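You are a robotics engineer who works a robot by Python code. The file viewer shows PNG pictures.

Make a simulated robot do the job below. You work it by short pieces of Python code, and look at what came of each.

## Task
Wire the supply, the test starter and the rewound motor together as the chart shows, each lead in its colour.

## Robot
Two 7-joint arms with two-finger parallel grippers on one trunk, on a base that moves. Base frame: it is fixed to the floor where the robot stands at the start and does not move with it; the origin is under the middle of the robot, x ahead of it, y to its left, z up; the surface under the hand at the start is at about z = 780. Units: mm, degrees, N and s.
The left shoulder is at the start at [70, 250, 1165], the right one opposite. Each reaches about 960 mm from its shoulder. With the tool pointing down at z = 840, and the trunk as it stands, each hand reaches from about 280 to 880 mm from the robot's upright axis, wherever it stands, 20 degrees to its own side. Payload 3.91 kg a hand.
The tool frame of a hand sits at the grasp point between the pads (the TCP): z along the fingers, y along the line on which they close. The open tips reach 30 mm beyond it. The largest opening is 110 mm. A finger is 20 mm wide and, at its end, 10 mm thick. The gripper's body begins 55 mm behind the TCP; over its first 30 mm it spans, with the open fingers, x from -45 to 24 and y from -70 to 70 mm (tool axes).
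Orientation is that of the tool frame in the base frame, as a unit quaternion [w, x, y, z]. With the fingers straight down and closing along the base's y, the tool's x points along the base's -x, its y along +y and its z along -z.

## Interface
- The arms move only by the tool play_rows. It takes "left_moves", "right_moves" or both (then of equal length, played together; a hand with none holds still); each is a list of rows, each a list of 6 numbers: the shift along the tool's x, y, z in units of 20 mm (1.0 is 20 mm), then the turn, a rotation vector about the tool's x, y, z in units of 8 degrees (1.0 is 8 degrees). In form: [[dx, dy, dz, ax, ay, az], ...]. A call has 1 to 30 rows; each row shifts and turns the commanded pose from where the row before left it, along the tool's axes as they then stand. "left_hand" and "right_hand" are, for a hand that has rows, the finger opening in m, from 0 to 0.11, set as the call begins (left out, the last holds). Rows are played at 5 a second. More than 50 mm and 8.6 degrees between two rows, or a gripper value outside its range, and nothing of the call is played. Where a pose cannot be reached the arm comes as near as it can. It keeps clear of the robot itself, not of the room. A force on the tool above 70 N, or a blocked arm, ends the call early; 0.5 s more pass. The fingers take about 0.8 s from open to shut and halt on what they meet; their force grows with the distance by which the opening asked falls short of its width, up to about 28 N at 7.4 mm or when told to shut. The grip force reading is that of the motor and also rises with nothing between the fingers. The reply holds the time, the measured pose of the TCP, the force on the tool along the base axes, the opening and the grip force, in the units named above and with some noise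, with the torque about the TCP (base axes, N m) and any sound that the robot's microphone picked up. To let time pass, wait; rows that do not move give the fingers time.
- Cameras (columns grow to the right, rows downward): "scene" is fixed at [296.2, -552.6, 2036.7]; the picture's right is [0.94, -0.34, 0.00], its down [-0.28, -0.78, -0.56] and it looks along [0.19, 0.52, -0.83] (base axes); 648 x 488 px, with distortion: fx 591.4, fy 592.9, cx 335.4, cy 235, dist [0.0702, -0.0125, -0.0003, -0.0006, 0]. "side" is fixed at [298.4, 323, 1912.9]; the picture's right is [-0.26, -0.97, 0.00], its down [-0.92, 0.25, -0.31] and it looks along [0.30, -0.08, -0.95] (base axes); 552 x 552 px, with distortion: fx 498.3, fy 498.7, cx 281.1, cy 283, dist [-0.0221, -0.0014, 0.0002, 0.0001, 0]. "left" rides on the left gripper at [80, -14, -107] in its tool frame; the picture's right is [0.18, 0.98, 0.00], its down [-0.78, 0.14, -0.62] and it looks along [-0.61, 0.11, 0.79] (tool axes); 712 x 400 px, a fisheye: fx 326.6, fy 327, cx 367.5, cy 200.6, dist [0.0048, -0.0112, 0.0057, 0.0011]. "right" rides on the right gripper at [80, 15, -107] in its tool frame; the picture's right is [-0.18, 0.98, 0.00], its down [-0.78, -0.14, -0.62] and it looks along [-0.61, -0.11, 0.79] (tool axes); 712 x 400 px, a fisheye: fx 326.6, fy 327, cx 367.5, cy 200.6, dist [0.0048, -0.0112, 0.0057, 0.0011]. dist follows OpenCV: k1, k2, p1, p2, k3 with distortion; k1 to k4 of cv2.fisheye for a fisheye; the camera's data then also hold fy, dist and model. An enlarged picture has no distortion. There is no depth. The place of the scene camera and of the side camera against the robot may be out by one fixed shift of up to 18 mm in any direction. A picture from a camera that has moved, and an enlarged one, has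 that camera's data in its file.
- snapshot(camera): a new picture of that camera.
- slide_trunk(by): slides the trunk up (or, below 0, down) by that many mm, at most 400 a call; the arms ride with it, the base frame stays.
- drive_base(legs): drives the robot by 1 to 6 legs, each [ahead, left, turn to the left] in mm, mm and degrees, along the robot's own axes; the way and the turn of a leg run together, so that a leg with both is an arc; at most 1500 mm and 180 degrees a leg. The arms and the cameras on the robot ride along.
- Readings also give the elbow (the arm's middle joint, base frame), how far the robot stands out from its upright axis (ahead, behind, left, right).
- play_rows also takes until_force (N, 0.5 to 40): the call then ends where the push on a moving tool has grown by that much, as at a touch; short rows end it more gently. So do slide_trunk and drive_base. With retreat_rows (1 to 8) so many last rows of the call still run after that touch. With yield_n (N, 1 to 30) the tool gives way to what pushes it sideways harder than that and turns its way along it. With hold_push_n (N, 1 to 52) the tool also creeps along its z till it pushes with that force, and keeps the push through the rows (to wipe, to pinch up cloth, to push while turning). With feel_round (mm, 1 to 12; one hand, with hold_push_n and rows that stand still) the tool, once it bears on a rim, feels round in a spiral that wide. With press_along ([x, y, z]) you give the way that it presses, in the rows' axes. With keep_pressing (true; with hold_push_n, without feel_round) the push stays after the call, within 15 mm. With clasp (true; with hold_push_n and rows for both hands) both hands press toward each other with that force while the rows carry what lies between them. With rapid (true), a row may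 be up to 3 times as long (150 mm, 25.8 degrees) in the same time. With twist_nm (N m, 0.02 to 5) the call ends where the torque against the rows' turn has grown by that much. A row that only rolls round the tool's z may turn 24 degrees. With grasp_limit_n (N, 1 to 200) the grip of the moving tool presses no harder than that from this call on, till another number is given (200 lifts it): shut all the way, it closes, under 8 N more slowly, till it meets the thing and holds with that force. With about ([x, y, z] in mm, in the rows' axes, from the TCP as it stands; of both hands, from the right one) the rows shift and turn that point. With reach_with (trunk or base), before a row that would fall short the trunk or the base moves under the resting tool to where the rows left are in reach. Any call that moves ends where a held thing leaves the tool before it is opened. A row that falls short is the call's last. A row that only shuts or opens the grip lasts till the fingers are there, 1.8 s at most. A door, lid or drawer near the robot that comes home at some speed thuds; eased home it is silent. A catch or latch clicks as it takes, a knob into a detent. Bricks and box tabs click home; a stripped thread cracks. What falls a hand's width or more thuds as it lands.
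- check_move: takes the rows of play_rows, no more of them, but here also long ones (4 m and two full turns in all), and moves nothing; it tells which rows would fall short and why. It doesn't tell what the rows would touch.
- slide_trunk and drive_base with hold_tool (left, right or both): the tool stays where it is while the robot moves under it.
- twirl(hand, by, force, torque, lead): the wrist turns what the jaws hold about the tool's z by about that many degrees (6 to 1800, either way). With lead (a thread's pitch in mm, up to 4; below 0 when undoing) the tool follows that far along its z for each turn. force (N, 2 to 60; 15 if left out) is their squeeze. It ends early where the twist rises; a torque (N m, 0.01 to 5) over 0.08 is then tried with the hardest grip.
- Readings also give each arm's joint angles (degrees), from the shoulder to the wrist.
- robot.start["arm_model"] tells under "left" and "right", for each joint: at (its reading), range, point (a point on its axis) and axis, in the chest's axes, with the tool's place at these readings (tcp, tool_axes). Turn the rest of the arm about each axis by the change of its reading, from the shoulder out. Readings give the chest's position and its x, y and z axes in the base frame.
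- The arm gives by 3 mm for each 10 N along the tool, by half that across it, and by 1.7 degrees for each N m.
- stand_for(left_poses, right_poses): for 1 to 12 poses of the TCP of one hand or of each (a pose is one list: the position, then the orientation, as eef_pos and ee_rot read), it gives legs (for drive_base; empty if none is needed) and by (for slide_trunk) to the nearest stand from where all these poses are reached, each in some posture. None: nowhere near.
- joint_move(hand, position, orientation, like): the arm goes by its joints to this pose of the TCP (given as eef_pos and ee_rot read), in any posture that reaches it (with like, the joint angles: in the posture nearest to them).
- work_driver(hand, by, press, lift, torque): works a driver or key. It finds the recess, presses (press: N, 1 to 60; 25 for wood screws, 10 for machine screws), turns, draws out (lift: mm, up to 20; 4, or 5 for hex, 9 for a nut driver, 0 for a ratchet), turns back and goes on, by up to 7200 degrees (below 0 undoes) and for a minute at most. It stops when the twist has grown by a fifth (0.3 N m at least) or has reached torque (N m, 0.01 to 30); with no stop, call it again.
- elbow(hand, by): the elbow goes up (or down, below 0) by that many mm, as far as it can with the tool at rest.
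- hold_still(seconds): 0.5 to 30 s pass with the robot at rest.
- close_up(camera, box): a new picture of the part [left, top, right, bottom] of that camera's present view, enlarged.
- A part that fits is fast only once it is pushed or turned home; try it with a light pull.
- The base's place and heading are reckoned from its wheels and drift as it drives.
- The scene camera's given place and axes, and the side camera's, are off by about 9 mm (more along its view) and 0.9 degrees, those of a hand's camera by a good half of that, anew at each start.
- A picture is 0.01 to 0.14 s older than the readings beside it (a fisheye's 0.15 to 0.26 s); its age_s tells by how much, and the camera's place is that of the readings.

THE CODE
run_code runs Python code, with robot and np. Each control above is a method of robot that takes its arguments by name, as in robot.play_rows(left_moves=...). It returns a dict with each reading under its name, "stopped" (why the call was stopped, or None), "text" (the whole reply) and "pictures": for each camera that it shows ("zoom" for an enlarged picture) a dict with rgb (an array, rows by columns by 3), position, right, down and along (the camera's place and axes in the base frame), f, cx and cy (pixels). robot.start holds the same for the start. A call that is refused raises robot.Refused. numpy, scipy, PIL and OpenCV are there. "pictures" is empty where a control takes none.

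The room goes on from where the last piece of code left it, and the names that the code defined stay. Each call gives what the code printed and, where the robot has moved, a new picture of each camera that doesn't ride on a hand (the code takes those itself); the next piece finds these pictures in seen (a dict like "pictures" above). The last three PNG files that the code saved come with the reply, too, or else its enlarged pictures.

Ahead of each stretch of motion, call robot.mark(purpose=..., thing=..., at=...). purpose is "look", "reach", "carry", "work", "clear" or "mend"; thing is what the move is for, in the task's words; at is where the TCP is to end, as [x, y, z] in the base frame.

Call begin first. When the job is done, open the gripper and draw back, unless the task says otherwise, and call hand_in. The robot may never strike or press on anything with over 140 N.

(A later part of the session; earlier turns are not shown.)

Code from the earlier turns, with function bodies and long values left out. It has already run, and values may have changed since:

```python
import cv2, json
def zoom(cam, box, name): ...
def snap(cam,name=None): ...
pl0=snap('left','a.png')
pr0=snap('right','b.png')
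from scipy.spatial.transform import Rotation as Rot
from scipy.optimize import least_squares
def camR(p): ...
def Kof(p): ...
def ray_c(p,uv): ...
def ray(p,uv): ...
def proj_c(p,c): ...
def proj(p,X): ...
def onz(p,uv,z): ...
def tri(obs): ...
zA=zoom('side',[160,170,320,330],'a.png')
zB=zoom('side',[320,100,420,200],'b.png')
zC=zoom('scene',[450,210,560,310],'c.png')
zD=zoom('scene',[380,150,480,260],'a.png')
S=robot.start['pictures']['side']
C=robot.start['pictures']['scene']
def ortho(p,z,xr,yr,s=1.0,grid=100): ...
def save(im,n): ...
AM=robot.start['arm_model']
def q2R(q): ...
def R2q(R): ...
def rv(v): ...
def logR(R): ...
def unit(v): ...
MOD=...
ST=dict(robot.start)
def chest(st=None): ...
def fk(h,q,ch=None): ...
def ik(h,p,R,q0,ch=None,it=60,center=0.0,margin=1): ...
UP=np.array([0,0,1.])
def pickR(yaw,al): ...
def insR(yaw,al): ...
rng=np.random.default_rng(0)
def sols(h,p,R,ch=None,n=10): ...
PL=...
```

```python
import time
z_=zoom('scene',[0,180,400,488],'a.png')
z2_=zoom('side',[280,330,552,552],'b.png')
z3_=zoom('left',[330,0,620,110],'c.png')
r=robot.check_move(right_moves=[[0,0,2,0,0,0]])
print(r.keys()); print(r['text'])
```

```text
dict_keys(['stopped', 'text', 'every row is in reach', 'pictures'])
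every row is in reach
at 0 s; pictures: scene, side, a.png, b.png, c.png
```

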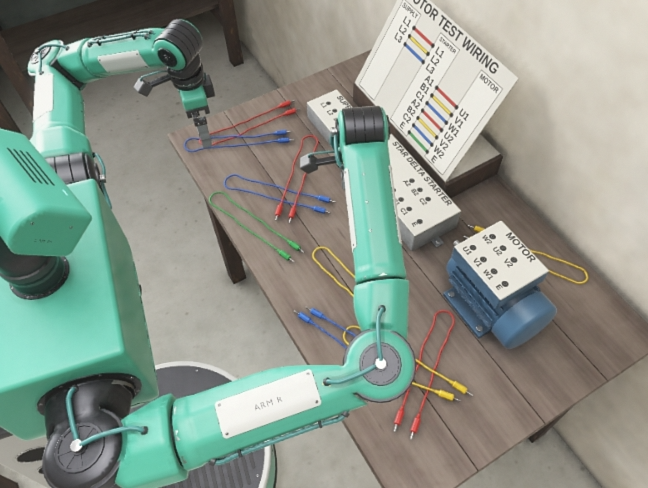

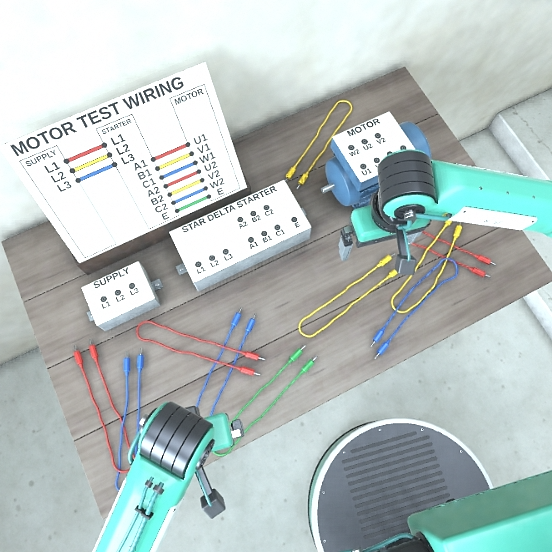

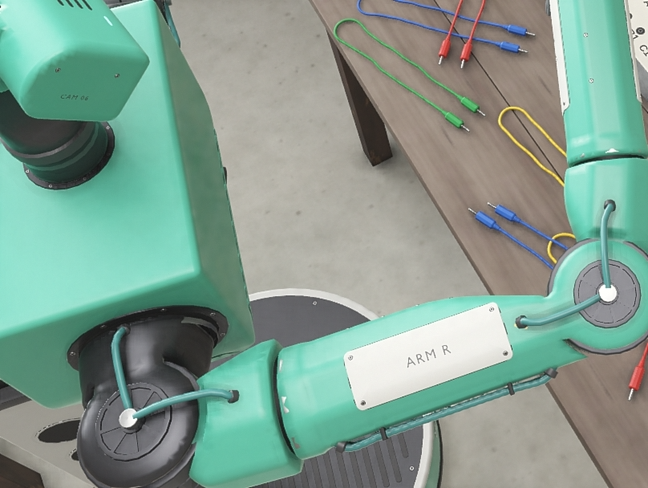

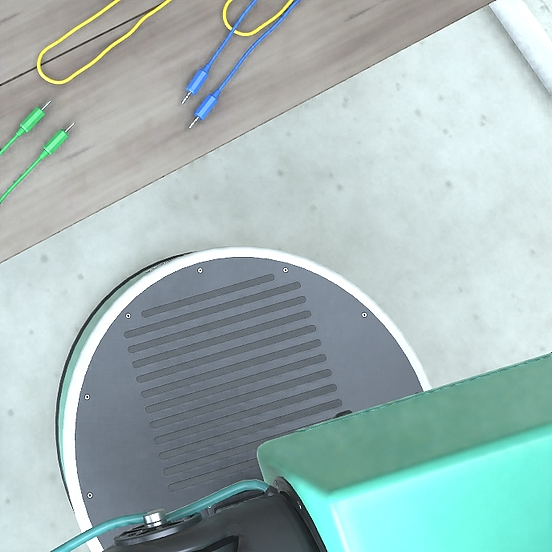

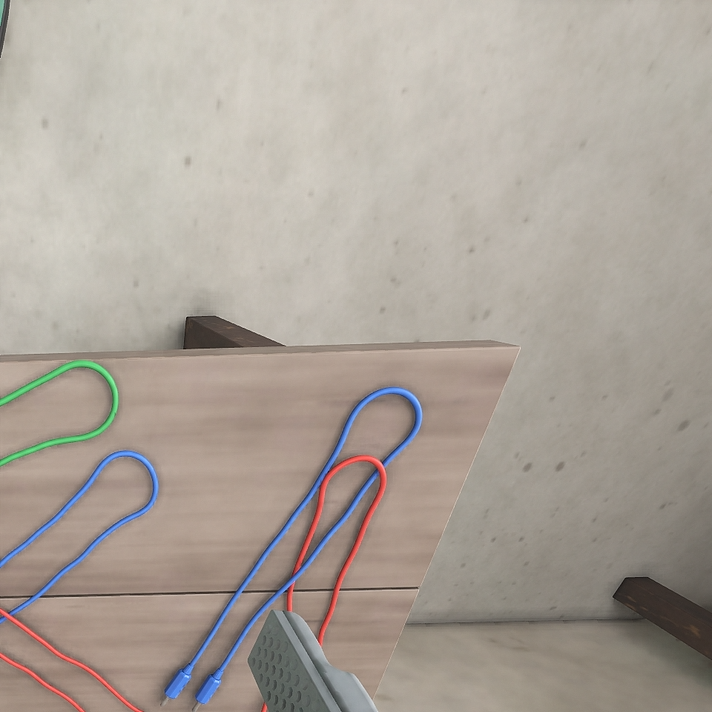

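```python
print(tri([(S,(443,574*0+330+492*272/552-25)),(C,(97,180))]))
print('top front left', tri([(z2_,(330,492)),(C,(98,180))]))
print('bottom front left', tri([(z2_,(258,448)),(z_,(208,110))]))
for z in (900,950,1000,1050): print(z,onz(z2_,(258,448),z),onz(z_,(255,345),z))
for z in (1250,1280,1310): print(z,onz(z2_,(330,492),z),onz(z_,(198,272),z))
print('base rim',[onz(z2_,uv,300) for uv in [(240,248),(62,420),(428,390)]])
print('leg foot',onz(z_,(380,160),0), onz(z3_,(200,318),0))
nn=unit([0.977,0.213,0]); rr=np.array([nn[1],-nn[0],0])
def T(u,v,z=0): return rr*u+nn*v+UP*z
def uvz(p): p=np.asarray(p,float); return np.stack([p@rr,p@nn,p[...,2]],-1)
TY=np.degrees(np.arctan2(nn[1],nn[0]))
def chest_at(u,v,dz=0,hd=TY): 
    Rz=rv(UP*np.radians(hd)); return T(u,v,1168.7+dz)+Rz@[4.3,1.1,0],Rz
for dz in (0,100):
  ch=chest_at(-100,190,dz); print('dz',dz)
  for k,(x,y,yw) in list(PL.items())+[('Yc90',(930,128,135)),('Yc70',(930,128,135))]:
    al=90 if k=='Yc90' else 70 if k=='Yc70' else 42
    R=pickR(yw,al); p=np.array([x,y,788.])-R[:,2]*30
    for h in ('left','right'):
        ss=[q for q in sols(h,p,R,ch,n=8) if fk(h,q,ch)[2][3][2]>930]
        ss.sort(key=lambda q:np.abs((q-MOD[h]['rng'].mean(1))/np.diff(MOD[h]['rng'])[:,0]*2).max())
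        for q in ss[:2]: print(k,h,q.round(),'elbow',uvz(fk(h,q,ch)[2][3]).round())
```

```text
(array([ 139.4,  170.3, 1267.5]), [2.2, 2.2])
top front left (array([ 144.8,  166.9, 1269.6]), [1.2, 1.2])
bottom front left (array([ 139.3,  161.3, 1070.9]), [2.6, 2.6])
900 [110.2 128.4 900. ] [106.9 -73.6 900. ]
950 [119.5 138.  950. ] [115.3 -94.7 950. ]
1000 [ 128.8  147.6 1000. ] [ 123.6 -115.8 1000. ]
1050 [ 138.1  157.2 1050. ] [ 131.9 -136.8 1050. ]
1250 [ 141.4  162.1 1250. ] [ 130.3 -138.3 1250. ]
1280 [ 148.5  169.4 1280. ] [ 136.6 -154.1 1280. ]
1310 [ 155.6  176.7 1310. ] [ 142.9 -169.9 1310. ]
base rim [array([275. , -55.4, 300. ]), array([110.2, 281.5, 300. ]), array([   7.3, -259.4,  300. ])]
leg foot [333.5 662.    0. ] [290.7 664.    0. ]
dz 0
Ra left [ -11.   76.  -17.  113. -141.   26.   35.] elbow [-737.  261. 1065.]
Ra left [ 91.  -8. 130. 113. -34. -85.  42.] elbow [-310.  659. 1162.]
Ba left [  18.   86.  -59.  126.    7.  -25. -112.] elbow [-747.  286. 1124.]
Ba left [  -5.   83.  -34.  126.   13.  -26. -120.] elbow [-745.  272. 1108.]
Rb left [ 34.  50. -57. 113. -78.  82. -83.] elbow [-643.  422.  947.]
Rb left [ 32.  49. -55. 113. 101. -84.  97.] elbow [-639.  417.  939.]
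Rb right [  73.  -21. -109.   61.  111. -111.   38.] elbow [ -10.  610. 1053.]
Rb right [  74.  -21. -110.   61.  -68.  110. -142.] elbow [ -11.  611. 1058.]
Bb left [  58.   58. -100.  131.   14.  -38. -127.] elbow [-676.  455. 1041.]
G left [  62.   49. -114.  139.    8.  -39. -132.] elbow [-637.  502. 1028.]
G right [  84.  -21. -123.  100.  -88.  107. -163.] elbow [ -11.  624. 1119.]
Ya left [ 102.  -18. -139.  100.  163.   21.  134.] elbow [-212.  631. 1234.]
Ya right [ 100.   13. -144.  120. -101.   89. -171.] elbow [ 232.  650. 1217.]
Yb right [  40.   70.  -77.  128.   16. -103.  -53.] elbow [ 519.  364. 1048.]
Yb right [  57.   70.  -97.  128. -160.  101.  133.] elbow [ 520.  390. 1080.]
Bc right [ -0.  59. -34. 133.  89. -69. 111.] elbow [486. 277. 947.]
Bc right [ 49.  70. -91. 133.  99. -44. 109.] elbow [ 521.  376. 1064.]
Rc right [  75.   68. -110.  113.   84. -108.   17.] elbow [ 514.  422. 1117.]
Rc right [  79.   67. -115.  113.  -95.  106. -163.] elbow [ 513.  427. 1124.]
Yc90 right [ 78.  21. -94.  56. -95.  78. -86.] elbow [ 273.  635. 1089.]
Yc90 right [ 66.  18. -65.  56.  62. -90.  90.] elbow [ 259.  616. 1015.]
Yc70 right [  75.   18.  -86.   41.  -79.   83. -103.] elbow [ 258.  635. 1069.]
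Yc70 right [ 72.  18. -76.  41.  92. -87.  77.] elbow [ 255.  630. 1049.]
dz 100
Ra left [ 43.  76. -89. 102. -13. -17. -87.] elbow [-733.  340. 1183.]
Ra left [  16.   74.  -57.  102.    7.  -17. -114.] elbow [-729.  306. 1149.]
Ba left [ 41.  77. -95. 114. -23. -24. -84.] elbow [-734.  334. 1182.]
Ba left [  -3.   72.  -43.  114.    1.  -22. -119.] elbow [-725.  270. 1128.]
Rb left [ 44.  49. -82. 102. -74.  66. -96.] elbow [-638.  457. 1071.]
Rb left [ 44.  49. -82. 102. 106. -66.  85.] elbow [-638.  456. 1069.]
Bb left [  58.   51. -114.  119.  -10.  -32. -105.] elbow [-647.  485. 1121.]
G left [ -12.   34.  -41.  126. -142.   50.  -29.] elbow [-563.  209.  932.]
G left [  68.   37. -135.  126.  157.   35.   81.] elbow [-578.  560. 1130.]
G right [  67.  -18. -126.   89.   76. -110.   12.] elbow [   9.  601. 1108.]
G right [  70.  -21. -129.   89. -100.  106. -167.] elbow [  -5.  603. 1128.]
Ya left [  65.   -0. -116.   89.   29.  -23. -135.] elbow [-331.  621. 1093.]
Ya left [  35.    4.  -80.   89. -141.   44.   -6.] elbow [-359.  495.  942.]
Ya right [  73.   25. -127.  108.   58. -105.    1.] elbow [ 304.  612. 1148.]
Ya right [  85.   13. -144.  109. -110.   89. -171.] elbow [ 231.  650. 1218.]
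Yb right [ 46.  63. -96. 116.  13. -95. -43.] elbow [ 499.  402. 1127.]
Yb right [  59.   62. -112.  116. -163.   93.  144.] elbow [ 494.  434. 1154.]
Bc right [ -6.  51. -36. 120.  83. -68.  99.] elbow [ 454.  252. 1004.]
Bc right [ -4.  52. -38. 120. -96.  66. -80.] elbow [ 460.  259. 1011.]
Rc right [  57.   62. -101.  102.   76. -102.   15.] elbow [ 494.  433. 1151.]
Rc right [  66.   60. -113.  102. -100.   97. -164.] elbow [ 489.  454. 1173.]
Yc90 right [ 70.  15. -93.  45. -99.  71. -91.] elbow [ 238.  628. 1131.]
Yc90 right [ 63.  15. -73.  45.  64. -78.  86.] elbow [ 233.  612. 1092.]
Yc70 right [  68.    8.  -83.   20.  -82.   79. -116.] elbow [ 189.  632. 1119.]
Yc70 right [ 61.  -6.  28.  20. -12. -91.  52.] elbow [ 121.  618. 1087.]
at 0 s; pictures: none, as the robot has not moved
```

```python
def pose(h,st=None):
    st=st or ST
    return np.array(st[h+'_eef_pos'],float), q2R(st[h+'_ee_rot'])
for h,p in (('left',pl0),('right',pr0)):
    t,R=pose(h); print(h,(p['position']-t)@R); print(np.round(R.T@camR(p),4).tolist())
def mark(im,uv,col=(255,0,255),r=4):
    for u,v in np.array(uv).reshape(-1,2):
        if np.isfinite(u+v) and abs(u)+abs(v)<1e4: cv2.circle(im,(int(round(u*16)),int(round(v*16))),r*16,col,1,cv2.LINE_AA,4)
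def zm(cam,box): return robot.close_up(camera=cam,box=[int(b) for b in box])['pictures']['zoom']
ims=[]; FZ={}
for h,p in (('left',pl0),('right',pr0)):
    t,R=pose(h)
    for s in (-1,1):
        pts=np.array([[10,s*55,30],[-10,s*55,30],[10,s*55,0],[-10,s*55,0],[10,s*65,30]])@R.T+t
        c=proj(p,pts[:2]).mean(0)
        z=zm(h,[c[0]-45,c[1]-35,c[0]+45,c[1]+55]); FZ[h,s]=z
        im=z['rgb'].copy(); mark(im,proj(z,pts)); ims.append(im); print(h,s,proj(z,pts).round(1).tolist(), z['f'],z['cx'],z['cy'],z['along'],z['right'])
save(np.hstack(ims[:2]),'a.png'); save(np.hstack(ims[2:]),'b.png')
```

```text
left [  81.5  -15.3 -107.5]
[[0.1802, -0.7759, -0.6046], [0.9836, 0.143, 0.1096], [0.0014, -0.6145, 0.7889]]
right [  78.    14.6 -106. ]
[[-0.1801, -0.7746, -0.6064], [0.9837, -0.1441, -0.1081], [-0.0037, -0.616, 0.7878]]
left -1 [[382.2, 180.0], [391.0, 431.4], [234.8, 407.0], [258.2, 682.0], [229.6, 154.8]] 2183.1 1148.9 694.3 [ 0.6  0.1 -0.8] [-0.2  1.   0. ]
left 1 [[393.2, 181.1], [288.7, 405.8], [532.8, 442.6], [400.2, 681.9], [527.0, 203.2]] 2273.4 -411.5 451.8 [ 0.6  0.1 -0.8] [-0.2  1.   0. ]
right -1 [[328.7, 177.7], [436.1, 407.2], [184.1, 437.8], [321.3, 683.0], [193.3, 200.4]] 2251.0 1148.3 482.1 [ 0.6 -0.1 -0.8] [ 0.2  1.  -0. ]
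right 1 [[340.6, 180.0], [330.4, 438.3], [494.7, 403.7], [468.6, 687.6], [495.7, 153.9]] 2168.3 -434.1 736.1 [ 0.6 -0.1 -0.8] [ 0.2  1.  -0. ]
at 0 s; pictures: a.png, b.png
```

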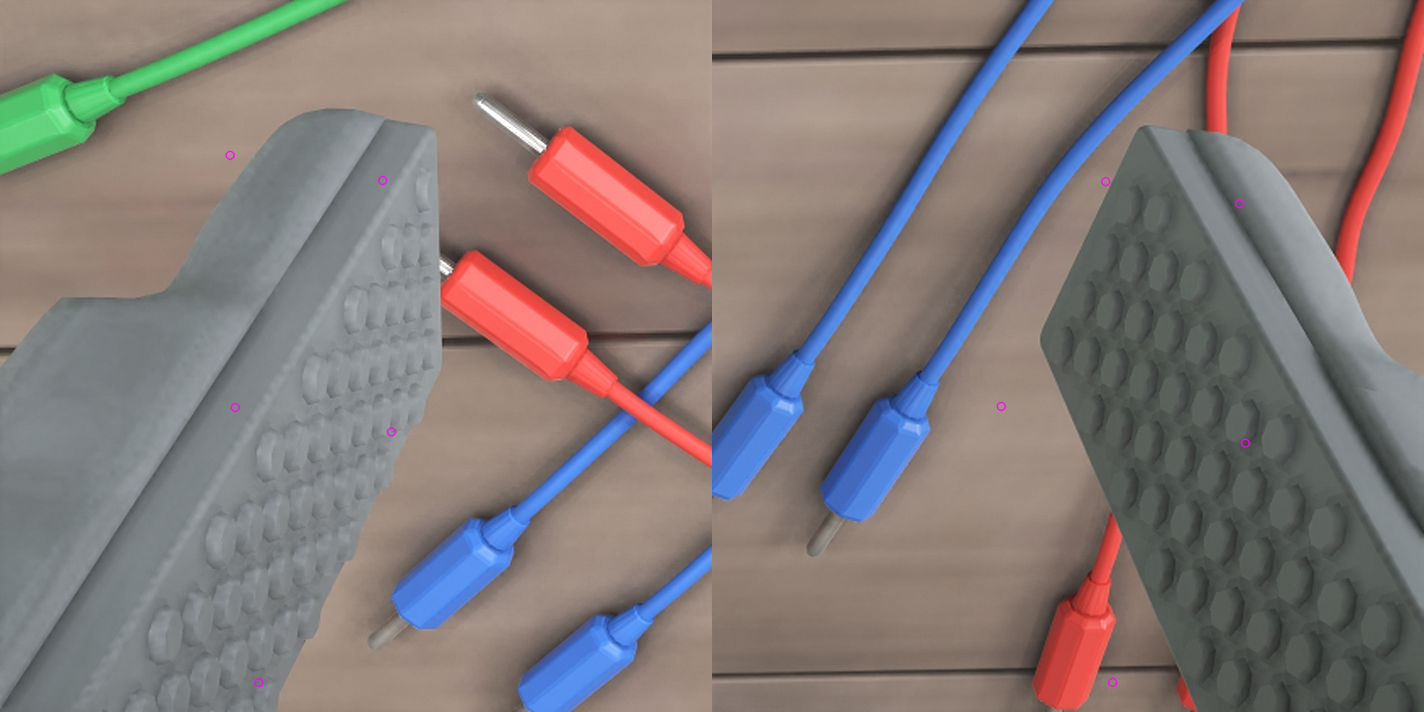

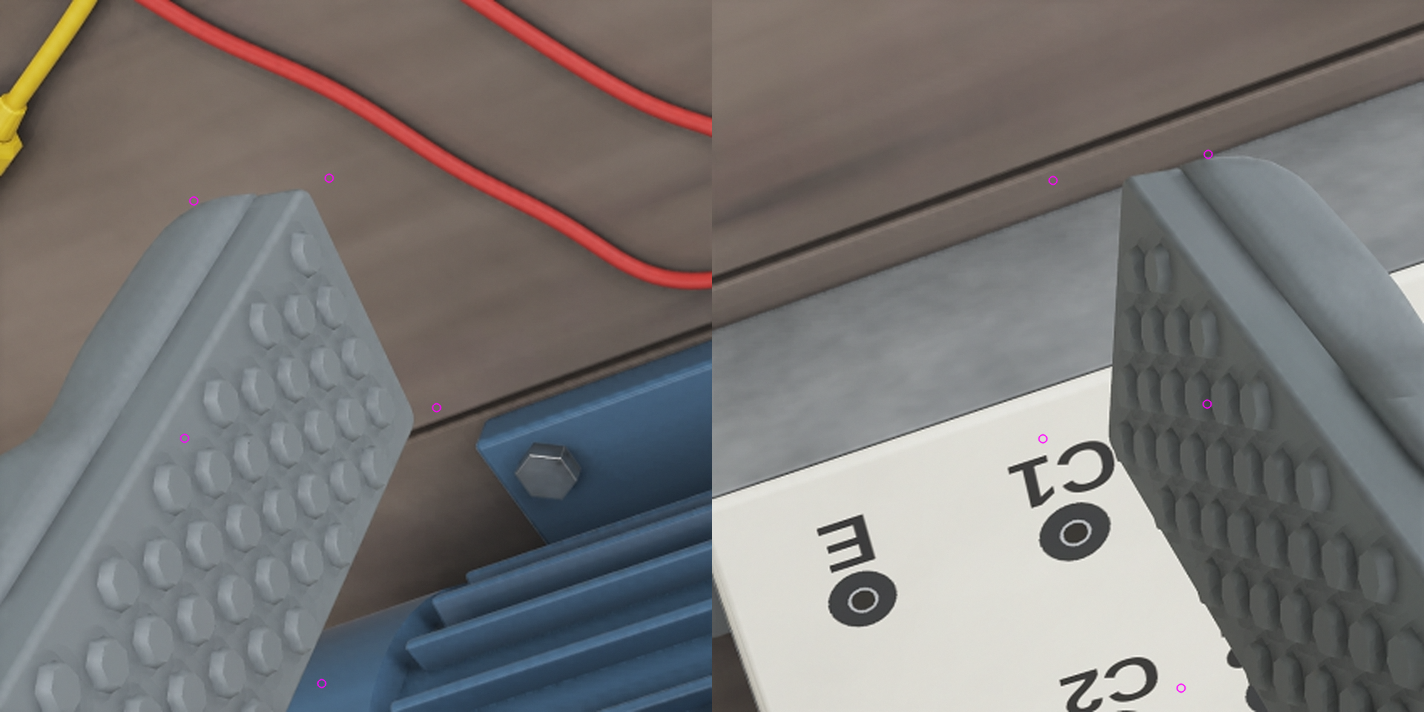

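```python
for i in range(4):
    r=robot.snapshot(camera='right'); print([k for k in r.keys()] if i==0 else '', r['text'][:300]); p=r['pictures']['right']; print(p['position'],np.round(p['along'],4).tolist(),np.round(p['right'],4).tolist())
r=robot.close_up(camera='right',box=[300,100,400,200]); print(r.keys(), r['pictures']['zoom']['position'])
```

```text
['stopped', 'text', 'taken', 'pictures'] taken
[ 495.8   82.5 1234.3] [0.605, -0.11, -0.7886] [0.1781, 0.9841, -0.0006]
 taken
[ 495.8   82.5 1234.3] [0.605, -0.11, -0.7886] [0.1781, 0.9841, -0.0006]
 taken
[ 495.8   82.5 1234.3] [0.605, -0.11, -0.7886] [0.1781, 0.9841, -0.0006]
 taken
[ 495.8   82.5 1234.3] [0.605, -0.11, -0.7886] [0.1781, 0.9841, -0.0006]
dict_keys(['stopped', 'text', '6.80 times; it has an f, cx and cy of its own', 'pictures']) [ 495.8   82.5 1234.3]
at 0 s; pictures: 040_zoom.png
```

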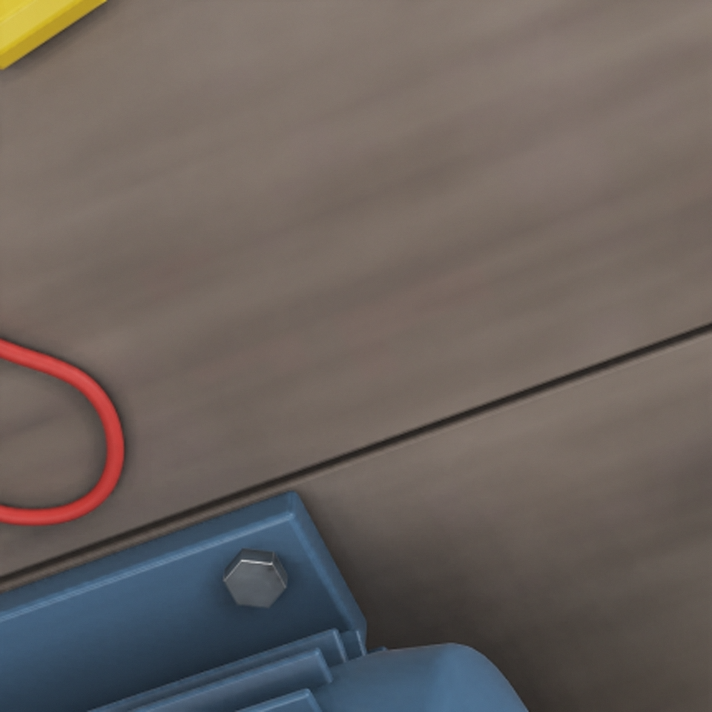

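```python
HIST=[]
def upd(r,show=True):
    ST.update({k:v for k,v in r.items() if k!='pictures'}); HIST.append({k:v for k,v in r.items() if k!='pictures'})
    if show: print(r['text'])
    return r
# landmarks as seen before the drive
START={'left':pl0,'right':pr0}
robot.mark(purpose='reach',thing='yellow lead behind the motor',at=[735,260,1128])
r=upd(robot.drive_base(legs=[[195,51,12.2]]))
print(r['pictures'].keys())
pr1=snap('right','a.png'); pl1=snap('left','b.png')
for h,p in (('left',pl1),('right',pr1)):
    t,R=pose(h); print(h,(p['position']-t)@R); print(np.round(R.T@camR(p),4).tolist()); print(fk(h,ST[h+'_joint angles'])[0]-t)
```

```text
time_s: 2.0
left_eef_pos: [431.5, 567.9, 1076.4]
left_ee_rot: [-0.002, -0.106, 0.994, -0.001]
left_ft_force: [0.5, -0.1, -0.3]
left_ft_torque: [-0.02, 0.02, -0.03]
left_opening: 110.1
left_grasp_force: 0.0
left_joint angles: [-6.4, 80.0, 32.1, 133.8, 100.8, -115.3, 42.9]
left_elbow: [129.4, 716.5, 1104.1]
right_eef_pos: [735.9, 256.3, 1126.2]
right_ee_rot: [-0.001, -0.105, 0.994, -0.001]
right_ft_force: [0.2, 0.9, -0.2]
right_ft_torque: [-0.03, 0.03, 0.0]
right_opening: 109.8
right_grasp_force: 0.2
right_joint angles: [94.0, 5.7, -72.3, 81.2, -88.8, 108.5, -103.6]
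right_elbow: [702.0, -96.8, 1199.8]
trunk travel left (down, up): [-600.0, 340.0]
robot x, y, heading: [188.0, 71.2, 11.9]
stands out: [623.0, 290.0, 727.0, 343.0]
chest position: [189.8, 75.0, 1168.6]
chest axes: [[0.978, 0.2086, -0.0036], [-0.2086, 0.978, -0.0019], [0.0031, 0.0026, 1.0]]
dict_keys([])
left [  82.5  -13.3 -107.2]
[[0.1775, -0.7753, -0.6062], [0.9842, 0.1389, 0.1104], [-0.0014, -0.6162, 0.7876]]
[-4.8 -0.6 -0.1]
right [  79.2   15.6 -109.2]
[[-0.1802, -0.7763, -0.6039], [0.9836, -0.1413, -0.112], [0.0016, -0.6144, 0.7892]]
[-4.1 -0.9  0.9]
at 2 s; pictures: scene, side, a.png, b.png
```

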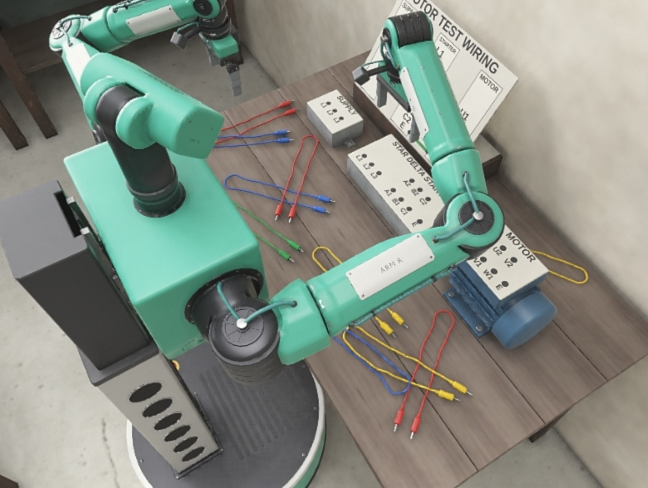

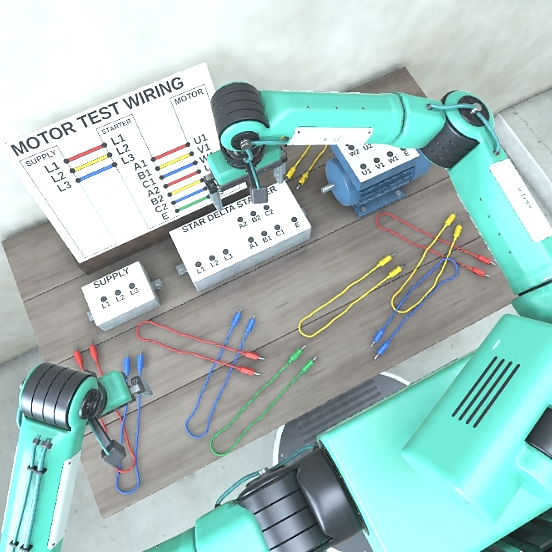

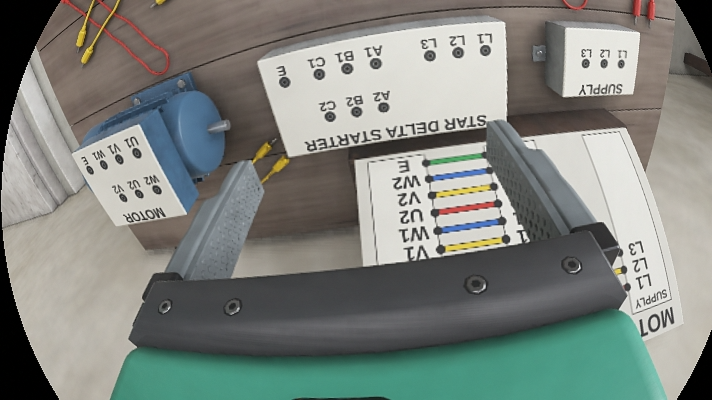

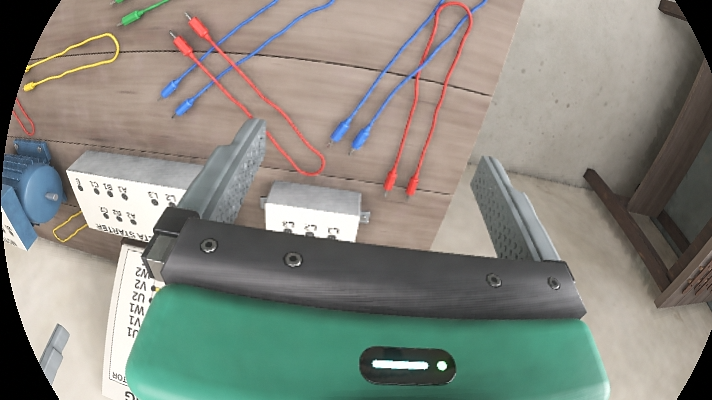

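```python
from scipy import ndimage as ndi
# socket layout in each box's frame (a: to the right, b: to the back)
LAY={'sL1':('sup',0,0),'sL2':('sup',35,0),'sL3':('sup',70,0),
 'L1':('sta',0,0),'L2':('sta',35,0),'L3':('sta',70,0),'A1':('sta',133,0),'B1':('sta',168,0),'C1':('sta',203,0),'E':('sta',248,0),'A2':('sta',133,58),'B2':('sta',168,58),'C2':('sta',203,58),
 'U1':('mot',0,0),'V1':('mot',35,0),'W1':('mot',70,0),'mE':('mot',107,0),'W2':('mot',0,54),'U2':('mot',35,54),'V2':('mot',70,54)}
ORG={'sup':np.array([700,627,843.]),'sta':np.array([724,404,848.]),'mot':np.array([814,-2,951.])}
SK={k:ORG[b]+rr*a+nn*d for k,(b,a,d) in LAY.items()}
def patch(p,c,half=20,s=6,e1=None,e2=None):
    g=(np.arange(int(2*half*s))+0.5)/s-half
    A,B=np.meshgrid(g,-g)
    e1=rr if e1 is None else e1; e2=nn if e2 is None else e2
    P=c+A.reshape(-1,1)*e1+B.reshape(-1,1)*e2
    uv=proj(p,P).astype(np.float32).reshape(A.shape+(2,))
    return cv2.remap(np.ascontiguousarray(p['rgb']),uv[...,0],uv[...,1],cv2.INTER_LINEAR),P.reshape(A.shape+(3,))
def finddisc(p,c,half=22,s=6):
    im,P=patch(p,c,half,s); g=cv2.GaussianBlur(im.astype(np.float32).mean(2),(0,0),1.0)
    hi=np.percentile(g,80); lo=np.percentile(g,4); 
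    m=ndi.binary_fill_holes(g<(hi+lo)/2); m=ndi.binary_opening(m,structure=cv2.getStructuringElement(cv2.MORPH_ELLIPSE,(25,25)))
    lab,n=ndi.label(m); best=None
    for i in range(1,n+1):
        mm=lab==i; ar=mm.sum()/s/s
        if not 110<ar<260: continue
        cs,_=cv2.findContours(mm.astype(np.uint8),cv2.RETR_EXTERNAL,cv2.CHAIN_APPROX_NONE); ct=cs[0][:,0].astype(float)
        (cx,cy),(a,b),an=cv2.fitEllipse(ct.astype(np.float32))
        if max(a,b)/min(a,b)>1.15 or abs(np.pi*a*b/4/mm.sum()-1)>0.05: continue
        if ct.min()<=0 or ct.max()>=g.shape[0]-1: continue
        X=P[mm].mean(0); d=np.linalg.norm(X-c)
        if best is None or d<best[1]: best=(X,d,2*np.sqrt(ar/np.pi))
    return best
def boxfor(full,pts,pad=12,minw=60):
    uv=proj(full,pts); lo=uv.min(0)-pad; hi=uv.max(0)+pad; c=(lo+hi)/2; w=np.maximum((hi-lo)/2,minw/2)
    H,W=full['rgb'].shape[:2]
    return [max(0,c[0]-w[0]),max(0,c[1]-w[1]),min(W,c[0]+w[0]),min(H,c[1]+w[1])]
VIEWS=[]  # each: cam, given pose, obs {name: ray in camera axes}
def newview(cam,full,epoch=1):
    v=dict(cam=cam,pos=np.array(full['position'],float),R=Rot.from_matrix(camR(full)).as_matrix(),obs={},epoch=epoch,st=dict(ST)); VIEWS.append(v); return v
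def detect(v,z,names,off=np.zeros(3),zc=None):
    out={}
    for k in names:
        q=zc or z
        b=finddisc(q,SK[k]+off)
        if b is not None:
            v['obs'][k]=ray_c(q,proj(q,b[0]))[0]; out[k]=(uvz(b[0]-SK[k])[:2].round(1).tolist(),round(b[2],1))
    return out
BOX={b:[k for k in LAY if LAY[k][0]==b] for b in ORG}
fulls={c:snap(c) for c in ('side','scene','right','left')}
ZZ={}
for c,f in fulls.items():
    v=newview(c,f)
    for b,names in [('sup',BOX['sup']),('sta',BOX['sta'][:3]),('sta',BOX['sta'][3:]),('mot',BOX['mot'])]:
        pts=np.array([SK[k] for k in names]); pts=np.vstack([pts+d for d in (20*rr,-20*rr,20*nn,-20*nn)])
        try: z=zm(c,boxfor(f,pts,6))
        except Exception as e: print(c,b,e); continue
        ZZ[c,names[0]]=z
        print(c,b,detect(v,z,names))
v=VIEWS[0]; print(detect(v,zA,BOX['sta'][3:])); print(detect(v,zB,['W2','U2','V2']))
v=VIEWS[1]; print(detect(v,zC,BOX['mot'])); print(detect(v,zD,['A2','B2','C2','C1','E']))
save(ZZ['right','A1']['rgb'],'a.png'); save(ZZ['right','U1']['rgb'],'b.png')
```

```text
side sup {'sL1': ([0.2, -0.1], np.float64(14.1)), 'sL2': ([-0.6, -0.4], np.float64(14.1)), 'sL3': ([-1.4, -0.6], np.float64(14.1))}
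side sta {'L1': ([0.0, -0.6], np.float64(14.3)), 'L2': ([-0.6, -0.9], np.float64(14.3)), 'L3': ([-1.2, -1.1], np.float64(14.2))}
side sta {'A1': ([0.3, -1.4], np.float64(14.2)), 'B1': ([-0.4, -1.6], np.float64(14.2)), 'C1': ([-1.2, -1.8], np.float64(14.2)), 'E': ([-1.8, -2.1], np.float64(14.2)), 'A2': ([0.6, -1.8], np.float64(14.2)), 'B2': ([-0.1, -2.0], np.float64(14.2)), 'C2': ([-0.8, -2.3], np.float64(14.2))}
side mot {'U1': ([0.2, -1.4], np.float64(14.3)), 'V1': ([-0.5, -1.6], np.float64(14.3)), 'W1': ([-1.1, -1.8], np.float64(14.3)), 'W2': ([0.5, -1.8], np.float64(14.2))}
scene sup {'sL1': ([-1.8, 7.8], np.float64(14.2)), 'sL2': ([-2.1, 7.2], np.float64(14.2)), 'sL3': ([-2.5, 6.7], np.float64(14.2))}
scene sta {'L1': ([-2.9, 5.6], np.float64(14.5)), 'L2': ([-3.2, 5.1], np.float64(14.5)), 'L3': ([-3.4, 4.5], np.float64(14.4))}
scene sta {'A1': ([-0.9, 3.6], np.float64(14.4)), 'B1': ([-1.2, 3.1], np.float64(14.4)), 'C1': ([-1.4, 2.6], np.float64(14.4)), 'E': ([-1.4, 1.9], np.float64(14.4)), 'A2': ([-0.2, 4.0], np.float64(14.4)), 'B2': ([-0.5, 3.5], np.float64(14.4)), 'C2': ([-0.7, 3.0], np.float64(14.4))}
scene mot {'V1': ([-0.4, 1.2], np.float64(14.4)), 'W1': ([-0.5, 0.7], np.float64(14.4)), 'mE': ([-2.6, 0.1], np.float64(14.5)), 'U2': ([0.3, 1.8], np.float64(14.4)), 'V2': ([0.3, 1.3], np.float64(14.4))}
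right sup {'sL1': ([5.3, -2.1], np.float64(14.2)), 'sL2': ([4.7, -2.2], np.float64(14.2)), 'sL3': ([4.1, -2.4], np.float64(14.1))}
right sta {'L1': ([4.9, -3.0], np.float64(14.5)), 'L2': ([4.6, -3.2], np.float64(14.5)), 'L3': ([4.4, -3.3], np.float64(14.4))}
right sta {'A1': ([6.8, -3.5], np.float64(14.4)), 'B1': ([6.5, -3.6], np.float64(14.4)), 'C1': ([6.2, -3.8], np.float64(14.4)), 'E': ([6.0, -3.9], np.float64(14.4)), 'A2': ([7.0, -3.3], np.float64(14.4)), 'B2': ([6.7, -3.4], np.float64(14.4)), 'C2': ([6.4, -3.6], np.float64(14.4))}
right mot {'U1': ([12.7, -3.0], np.float64(14.6)), 'V1': ([12.7, -3.1], np.float64(14.5)), 'W1': ([12.7, -3.2], np.float64(14.5)), 'mE': ([10.7, -3.4], np.float64(14.5)), 'W2': ([13.0, -2.2], np.float64(14.6)), 'U2': ([13.1, -2.3], np.float64(14.5)), 'V2': ([13.1, -2.5], np.float64(14.5))}
left sup {}
left sta {}
left sta {}
left mot {}
{'A1': ([0.1, -1.2], np.float64(14.1)), 'B1': ([-0.5, -1.4], np.float64(14.1)), 'C1': ([-1.3, -1.6], np.float64(14.1)), 'E': ([-1.9, -1.9], np.float64(14.1)), 'A2': ([0.5, -1.6], np.float64(14.1)), 'B2': ([-0.2, -1.9], np.float64(14.0)), 'C2': ([-0.9, -2.1], np.float64(14.1))}
{'W2': ([0.4, -1.7], np.float64(14.2)), 'U2': ([-0.2, -2.0], np.float64(14.2)), 'V2': ([-0.8, -2.2], np.float64(14.2))}
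{'U1': ([-0.4, 1.7], np.float64(14.4)), 'V1': ([-0.5, 1.2], np.float64(14.4)), 'W1': ([-0.6, 0.6], np.float64(14.4)), 'mE': ([-2.7, 0.1], np.float64(14.4)), 'W2': ([0.3, 2.3], np.float64(14.4)), 'U2': ([0.2, 1.7], np.float64(14.4)), 'V2': ([0.2, 1.2], np.float64(14.4))}
{'A2': ([-0.4, 3.9], np.float64(14.2)), 'B2': ([-0.6, 3.4], np.float64(14.2)), 'C2': ([-0.8, 2.9], np.float64(14.3)), 'C1': ([-1.5, 2.4], np.float64(14.3)), 'E': ([-1.5, 1.7], np.float64(14.3))}
at 2 s; pictures: a.png, b.png
```

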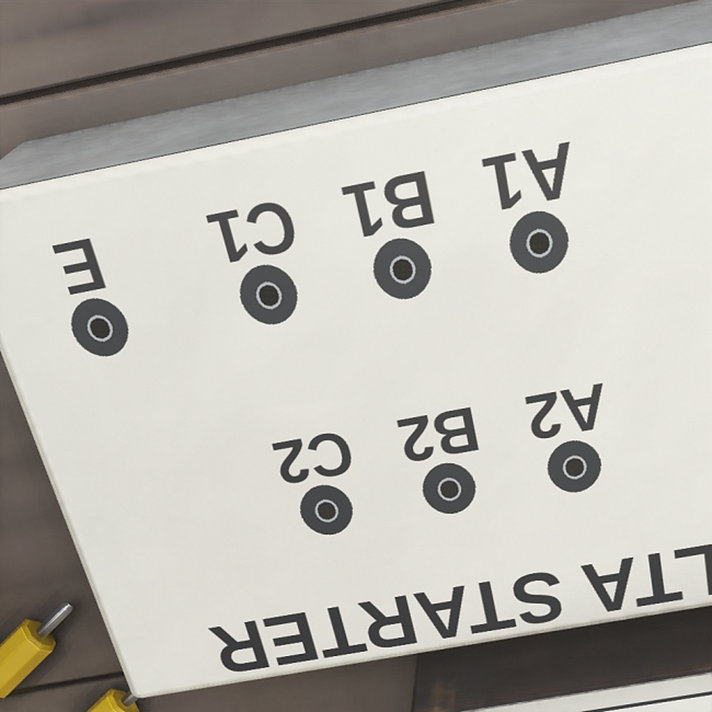

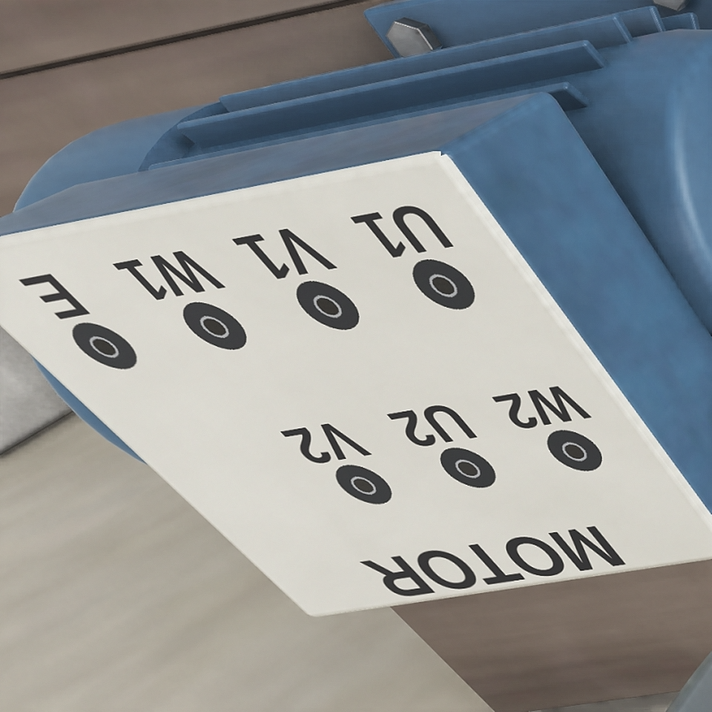

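```python
NOM={}
for h,s in (('left',-1),('right',1)):
    Rn=np.array([[-0.18*s,-0.776,-0.605],[0.984,-0.141*s,-0.110*s],[0,-0.615,0.789]]); NOM[h]=(np.array([80,14.5*s,-107.]),Rot.from_matrix(Rn).as_matrix())
# finger corner observations: hand, opening, side, x sign, ray in the camera
FOBS=[]
for h,s,a,b in [('left',-1,(435,126),(441,368)),('left',1,(431,125),(328,340)),('right',-1,(305,189),(415,423)),('right',1,(412,177),(398,440))]:
    FOBS.append((h,110,s,1,ray_c(FZ[h,s],a)[0])); FOBS.append((h,110,s,-1,ray_c(FZ[h,s],b)[0]))
NAMES=list(LAY); EXTRA={}
CAL={c:np.zeros(6) for c in ('side','scene','left','right')}
def campose(cam,pos,R,cal=None):
    c=CAL[cam] if cal is None else cal
    return pos+R@c[:3], R@rv(np.radians(c[3:]))
def cp(p,cam):
    q=dict(p); pos,R=campose(cam,np.array(p['position'],float),Rot.from_matrix(camR(p)).as_matrix())
    q['position']=pos; q['right'],q['down'],q['along']=R.T; return q
def angres(d,X,pos,R):
    c=(X-pos)@R; n=np.linalg.norm(c); e=c/n-d
    return e,n
FG=np.array([0.5,30,10.])
def BA(show=True,spos=0.7,srot=0.08):
    global SK,FG
    cams=list(CAL); hv=[v for v in VIEWS if v['cam'] in('left','right') and v['obs']]; ex=list(EXTRA)
    x0=np.r_[np.concatenate([CAL[c] for c in cams]),np.concatenate([SK[k][:2] for k in NAMES]),[SK[BOX[b][0]][2] for b in ORG],FG,np.zeros(6*len(hv)),np.concatenate([EXTRA[k] for k in ex]+[[]])]
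    def unpack(x):
        cal={c:x[6*i:6*i+6] for i,c in enumerate(cams)}; o=24
        zs=dict(zip(ORG,x[o+40:o+43])); sk={k:np.r_[x[o+2*i:o+2*i+2],zs[LAY[k][0]]] for i,k in enumerate(NAMES)}; o+=43
        fg=x[o:o+3]; o+=3
        dv=x[o:o+6*len(hv)].reshape(-1,6); o+=6*len(hv)
        e=dict(zip(ex,x[o:].reshape(-1,3)))
        return cal,sk,fg,dv,e
    def f(x,detail=False):
        cal,sk,fg,dv,e=unpack(x); res=[]; det=[]; pts={**sk,**e}
        for c in cams:
            s=(4,0.5) if c in('left','right') else (15,0.7)
            res+= [cal[c][:3]/s[0],cal[c][3:]/s[1]]
        res.append((fg-[0.5,30,10])/[0.5,0.4,0.4])
        j=0
        for v in VIEWS:
            if not v['obs']: continue
            pos,R=campose(v['cam'],v['pos'],v['R'],cal[v['cam']])
            if v['cam'] in('left','right'):
                d=dv[j]; j+=1; pos=pos+d[:3]; R=rv(np.radians(d[3:]))@R; res+=[d[:3]/spos,d[3:]/srot]
            ks=list(v['obs']); Cc=(np.array([pts[k] for k in ks])-pos)@R; n=np.linalg.norm(Cc,axis=1)[:,None]
            E=(Cc/n-np.array([v['obs'][k] for k in ks]))*n
            w=np.array([[0.15 if k in sk else 0.5] for k in ks])+n*0.0001
            res.append((E/w).ravel()); det.append((v['cam'],len(ks),round(float(np.sqrt((E**2).sum(1).mean())),2),d.round(2).tolist() if v['cam'] in('left','right') else None))
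        fe=[]
        for h,op,s,sx,d in FOBS:
            pos,R=campose(h,*NOM[h],cal[h]); E,n=angres(d,np.array([sx*fg[2],s*(op/2+fg[0]),fg[1]]),pos,R); res.append(E*n/0.3); fe.append(round(float(np.linalg.norm(E*n)),2))
        if detail: return det,fe
        return np.concatenate(res)
    s=least_squares(f,x0,loss='soft_l1',f_scale=2.0,x_scale='jac')
    cal,sk,fg,dv,e=unpack(s.x); CAL.update({c:cal[c].copy() for c in cams}); SK=sk; FG=fg.copy(); EXTRA.update(e)
    if show:
        for c in cams: print(c,np.round(CAL[c],2).tolist())
        det,fe=f(s.x,True)
        for d in det[-show if show>1 else 0:]: print(d)
        print('fingers',fe,FG)
        print({k:uvz(SK[k]).round(1).tolist() for k in NAMES})
        print({k:uvz(EXTRA[k]).round(1).tolist() for k in ex})
BA()
save(ZZ['left','sL1']['rgb'],'a.png'); save(ZZ['left','L1']['rgb'],'b.png'); save(ZZ['left','A1']['rgb'],'c.png')
```

```text
side [0.69, -3.94, -2.98, -0.05, 0.33, 0.11]
scene [12.21, 5.46, 2.54, -0.25, -0.31, -0.22]
left [-3.48, 3.2, -4.6, -0.2, -0.13, -0.03]
right [0.49, -0.2, 9.05, 0.04, -0.33, 0.07]
('side', 19, 0.05, None)
('scene', 20, 0.05, None)
('right', 20, 0.03, [-0.03, 0.02, 0.0, -0.01, 0.0, -0.01])
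fingers [0.04, 0.06, 0.1, 0.12, 0.09, 0.11, 0.03, 0.06] [ 0.6 30.   9.7]
{'sL1': [-458.1, 822.7, 831.5], 'sL2': [-423.5, 822.4, 831.5], 'sL3': [-389.0, 822.1, 831.5], 'L1': [-232.7, 795.4, 841.7], 'L2': [-198.1, 795.1, 841.7], 'L3': [-163.5, 794.8, 841.7], 'A1': [-98.4, 794.4, 841.7], 'B1': [-63.7, 794.2, 841.7], 'C1': [-29.1, 793.9, 841.7], 'E': [15.7, 793.5, 841.7], 'A2': [-97.9, 852.4, 841.7], 'B2': [-63.3, 852.2, 841.7], 'C2': [-28.7, 851.9, 841.7], 'U1': [185.6, 794.1, 948.9], 'V1': [220.2, 793.8, 948.9], 'W1': [254.9, 793.6, 948.9], 'mE': [289.5, 793.3, 948.9], 'W2': [186.0, 848.1, 948.9], 'U2': [220.7, 847.8, 948.9], 'V2': [255.4, 847.5, 948.9]}
{}
at 2 s; pictures: a.png, b.png, c.png
```

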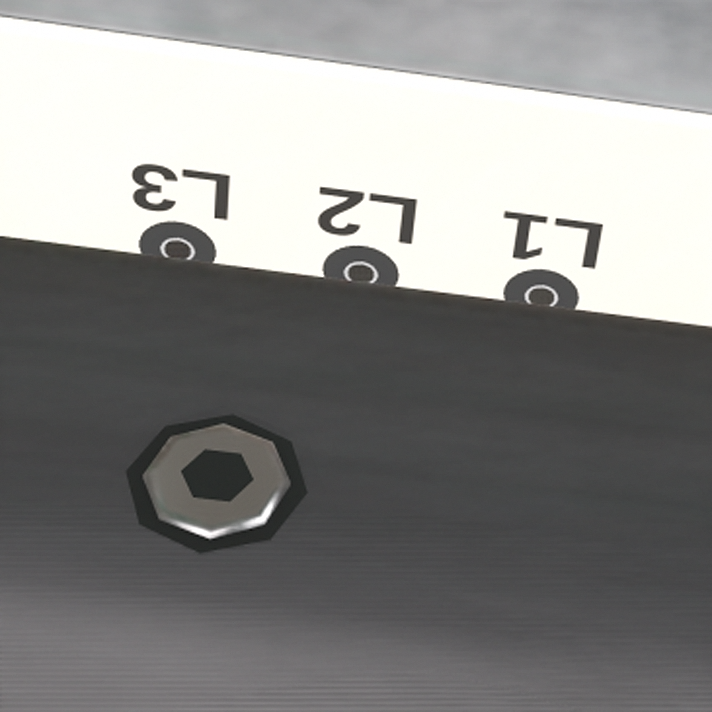

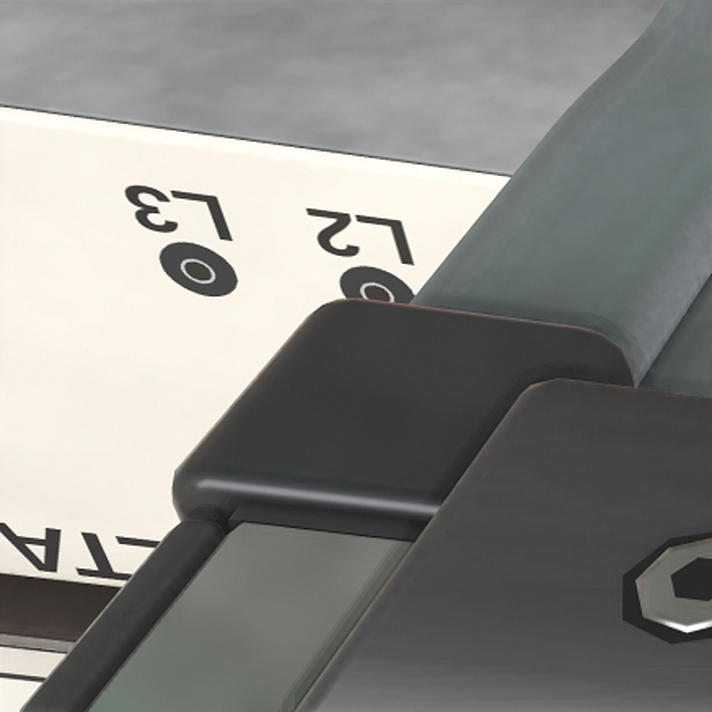

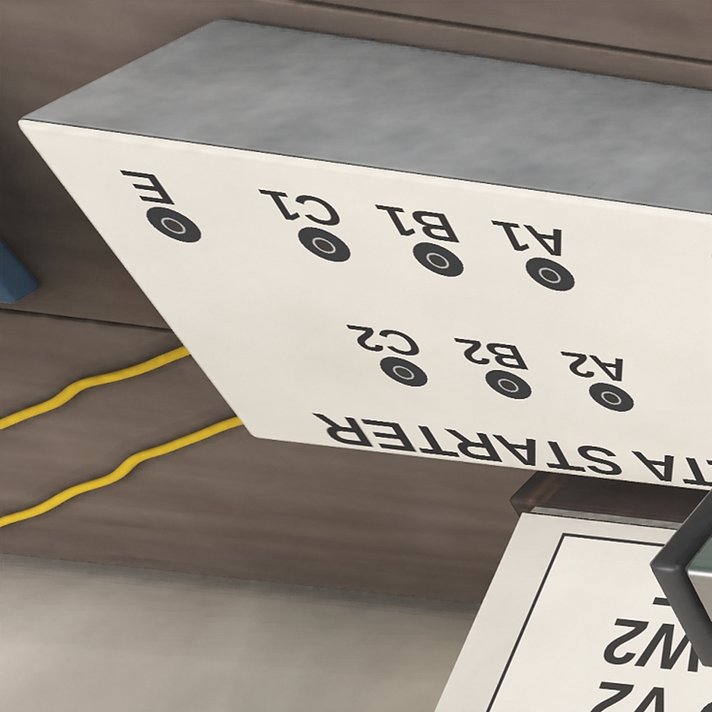

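```python
v=VIEWS[3]
print(detect(v,None,BOX['sta'][3:],zc=cp(ZZ['left','A1'],'left')))
print(detect(v,None,['L3'],zc=cp(ZZ['left','L1'],'left')))
for k,uv in (('sL3',(177.5,248.5)),('sL2',(360,272.5)),('sL1',(541,296))): v['obs'][k]=ray_c(ZZ['left','sL1'],uv)[0]
print(detect(v,None,BOX['mot'],zc=cp(ZZ['left','U1'],'left')))
BA()
def zat(cam,X,w=60,full=None):
    f=cp(full or snap(cam),cam); c=proj(f,X).mean(0); H,W=f['rgb'].shape[:2]
    c=np.clip(c,[w/2,w/2],[W-w/2,H-w/2])
    return cp(zm(cam,[c[0]-w/2,c[1]-w/2,c[0]+w/2,c[1]+w/2]),cam)
a=zat('right',T(85,920,785),100); b=zat('side',T(85,920,785),70); c=zat('left',[530,345,785],110); d=zat('side',[530,345,785],90)
save(a['rgb'],'a.png'); save(b['rgb'],'b.png'); save(np.hstack([c['rgb'],np.pad(d['rgb'],((0,160),(0,0),(0,0)))]),'c.png')
```

```text
{'A1': ([2.4, -3.2], np.float64(14.2)), 'B1': ([2.2, -3.1], np.float64(14.2)), 'C1': ([2.0, -2.9], np.float64(14.2)), 'E': ([1.8, -2.7], np.float64(14.2)), 'A2': ([1.5, -4.5], np.float64(14.1)), 'B2': ([1.2, -4.4], np.float64(14.1)), 'C2': ([0.9, -4.2], np.float64(14.1))}
{'L3': ([2.7, -3.3], np.float64(14.1))}
{'W2': ([-3.7, -4.4], np.float64(14.1))}
side [4.63, -6.44, 5.7, -0.1, 0.14, -0.01]
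scene [14.92, 4.19, 16.2, -0.19, -0.39, -0.32]
left [-3.43, 1.16, -4.84, -0.92, -0.14, -0.11]
right [0.2, -0.16, 9.06, 0.05, -0.23, 0.03]
('side', 19, 0.06, None)
('scene', 20, 0.06, None)
('right', 20, 0.03, [-0.13, -0.27, -0.11, -0.02, 0.01, 0.0])
('left', 12, 0.06, [0.09, 0.28, 0.15, 0.01, -0.02, 0.01])
fingers [0.04, 0.03, 0.06, 0.06, 0.01, 0.13, 0.04, 0.13] [ 0.6 30.   9.7]
{'sL1': [-454.4, 820.5, 835.7], 'sL2': [-420.2, 820.3, 835.7], 'sL3': [-386.0, 820.1, 835.7], 'L1': [-231.2, 793.8, 846.1], 'L2': [-197.0, 793.6, 846.1], 'L3': [-162.7, 793.4, 846.1], 'A1': [-98.3, 793.1, 846.1], 'B1': [-64.1, 792.9, 846.1], 'C1': [-29.9, 792.7, 846.1], 'E': [14.3, 792.5, 846.1], 'A2': [-98.0, 850.4, 846.1], 'B2': [-63.8, 850.3, 846.1], 'C2': [-29.6, 850.1, 846.1], 'U1': [182.4, 793.3, 951.8], 'V1': [216.6, 793.1, 951.8], 'W1': [250.9, 792.9, 951.8], 'mE': [285.1, 792.7, 951.8], 'W2': [182.7, 846.6, 951.8], 'U2': [217.0, 846.5, 951.8], 'V2': [251.2, 846.3, 951.8]}
{}
at 2 s; pictures: a.png, b.png, c.png
```

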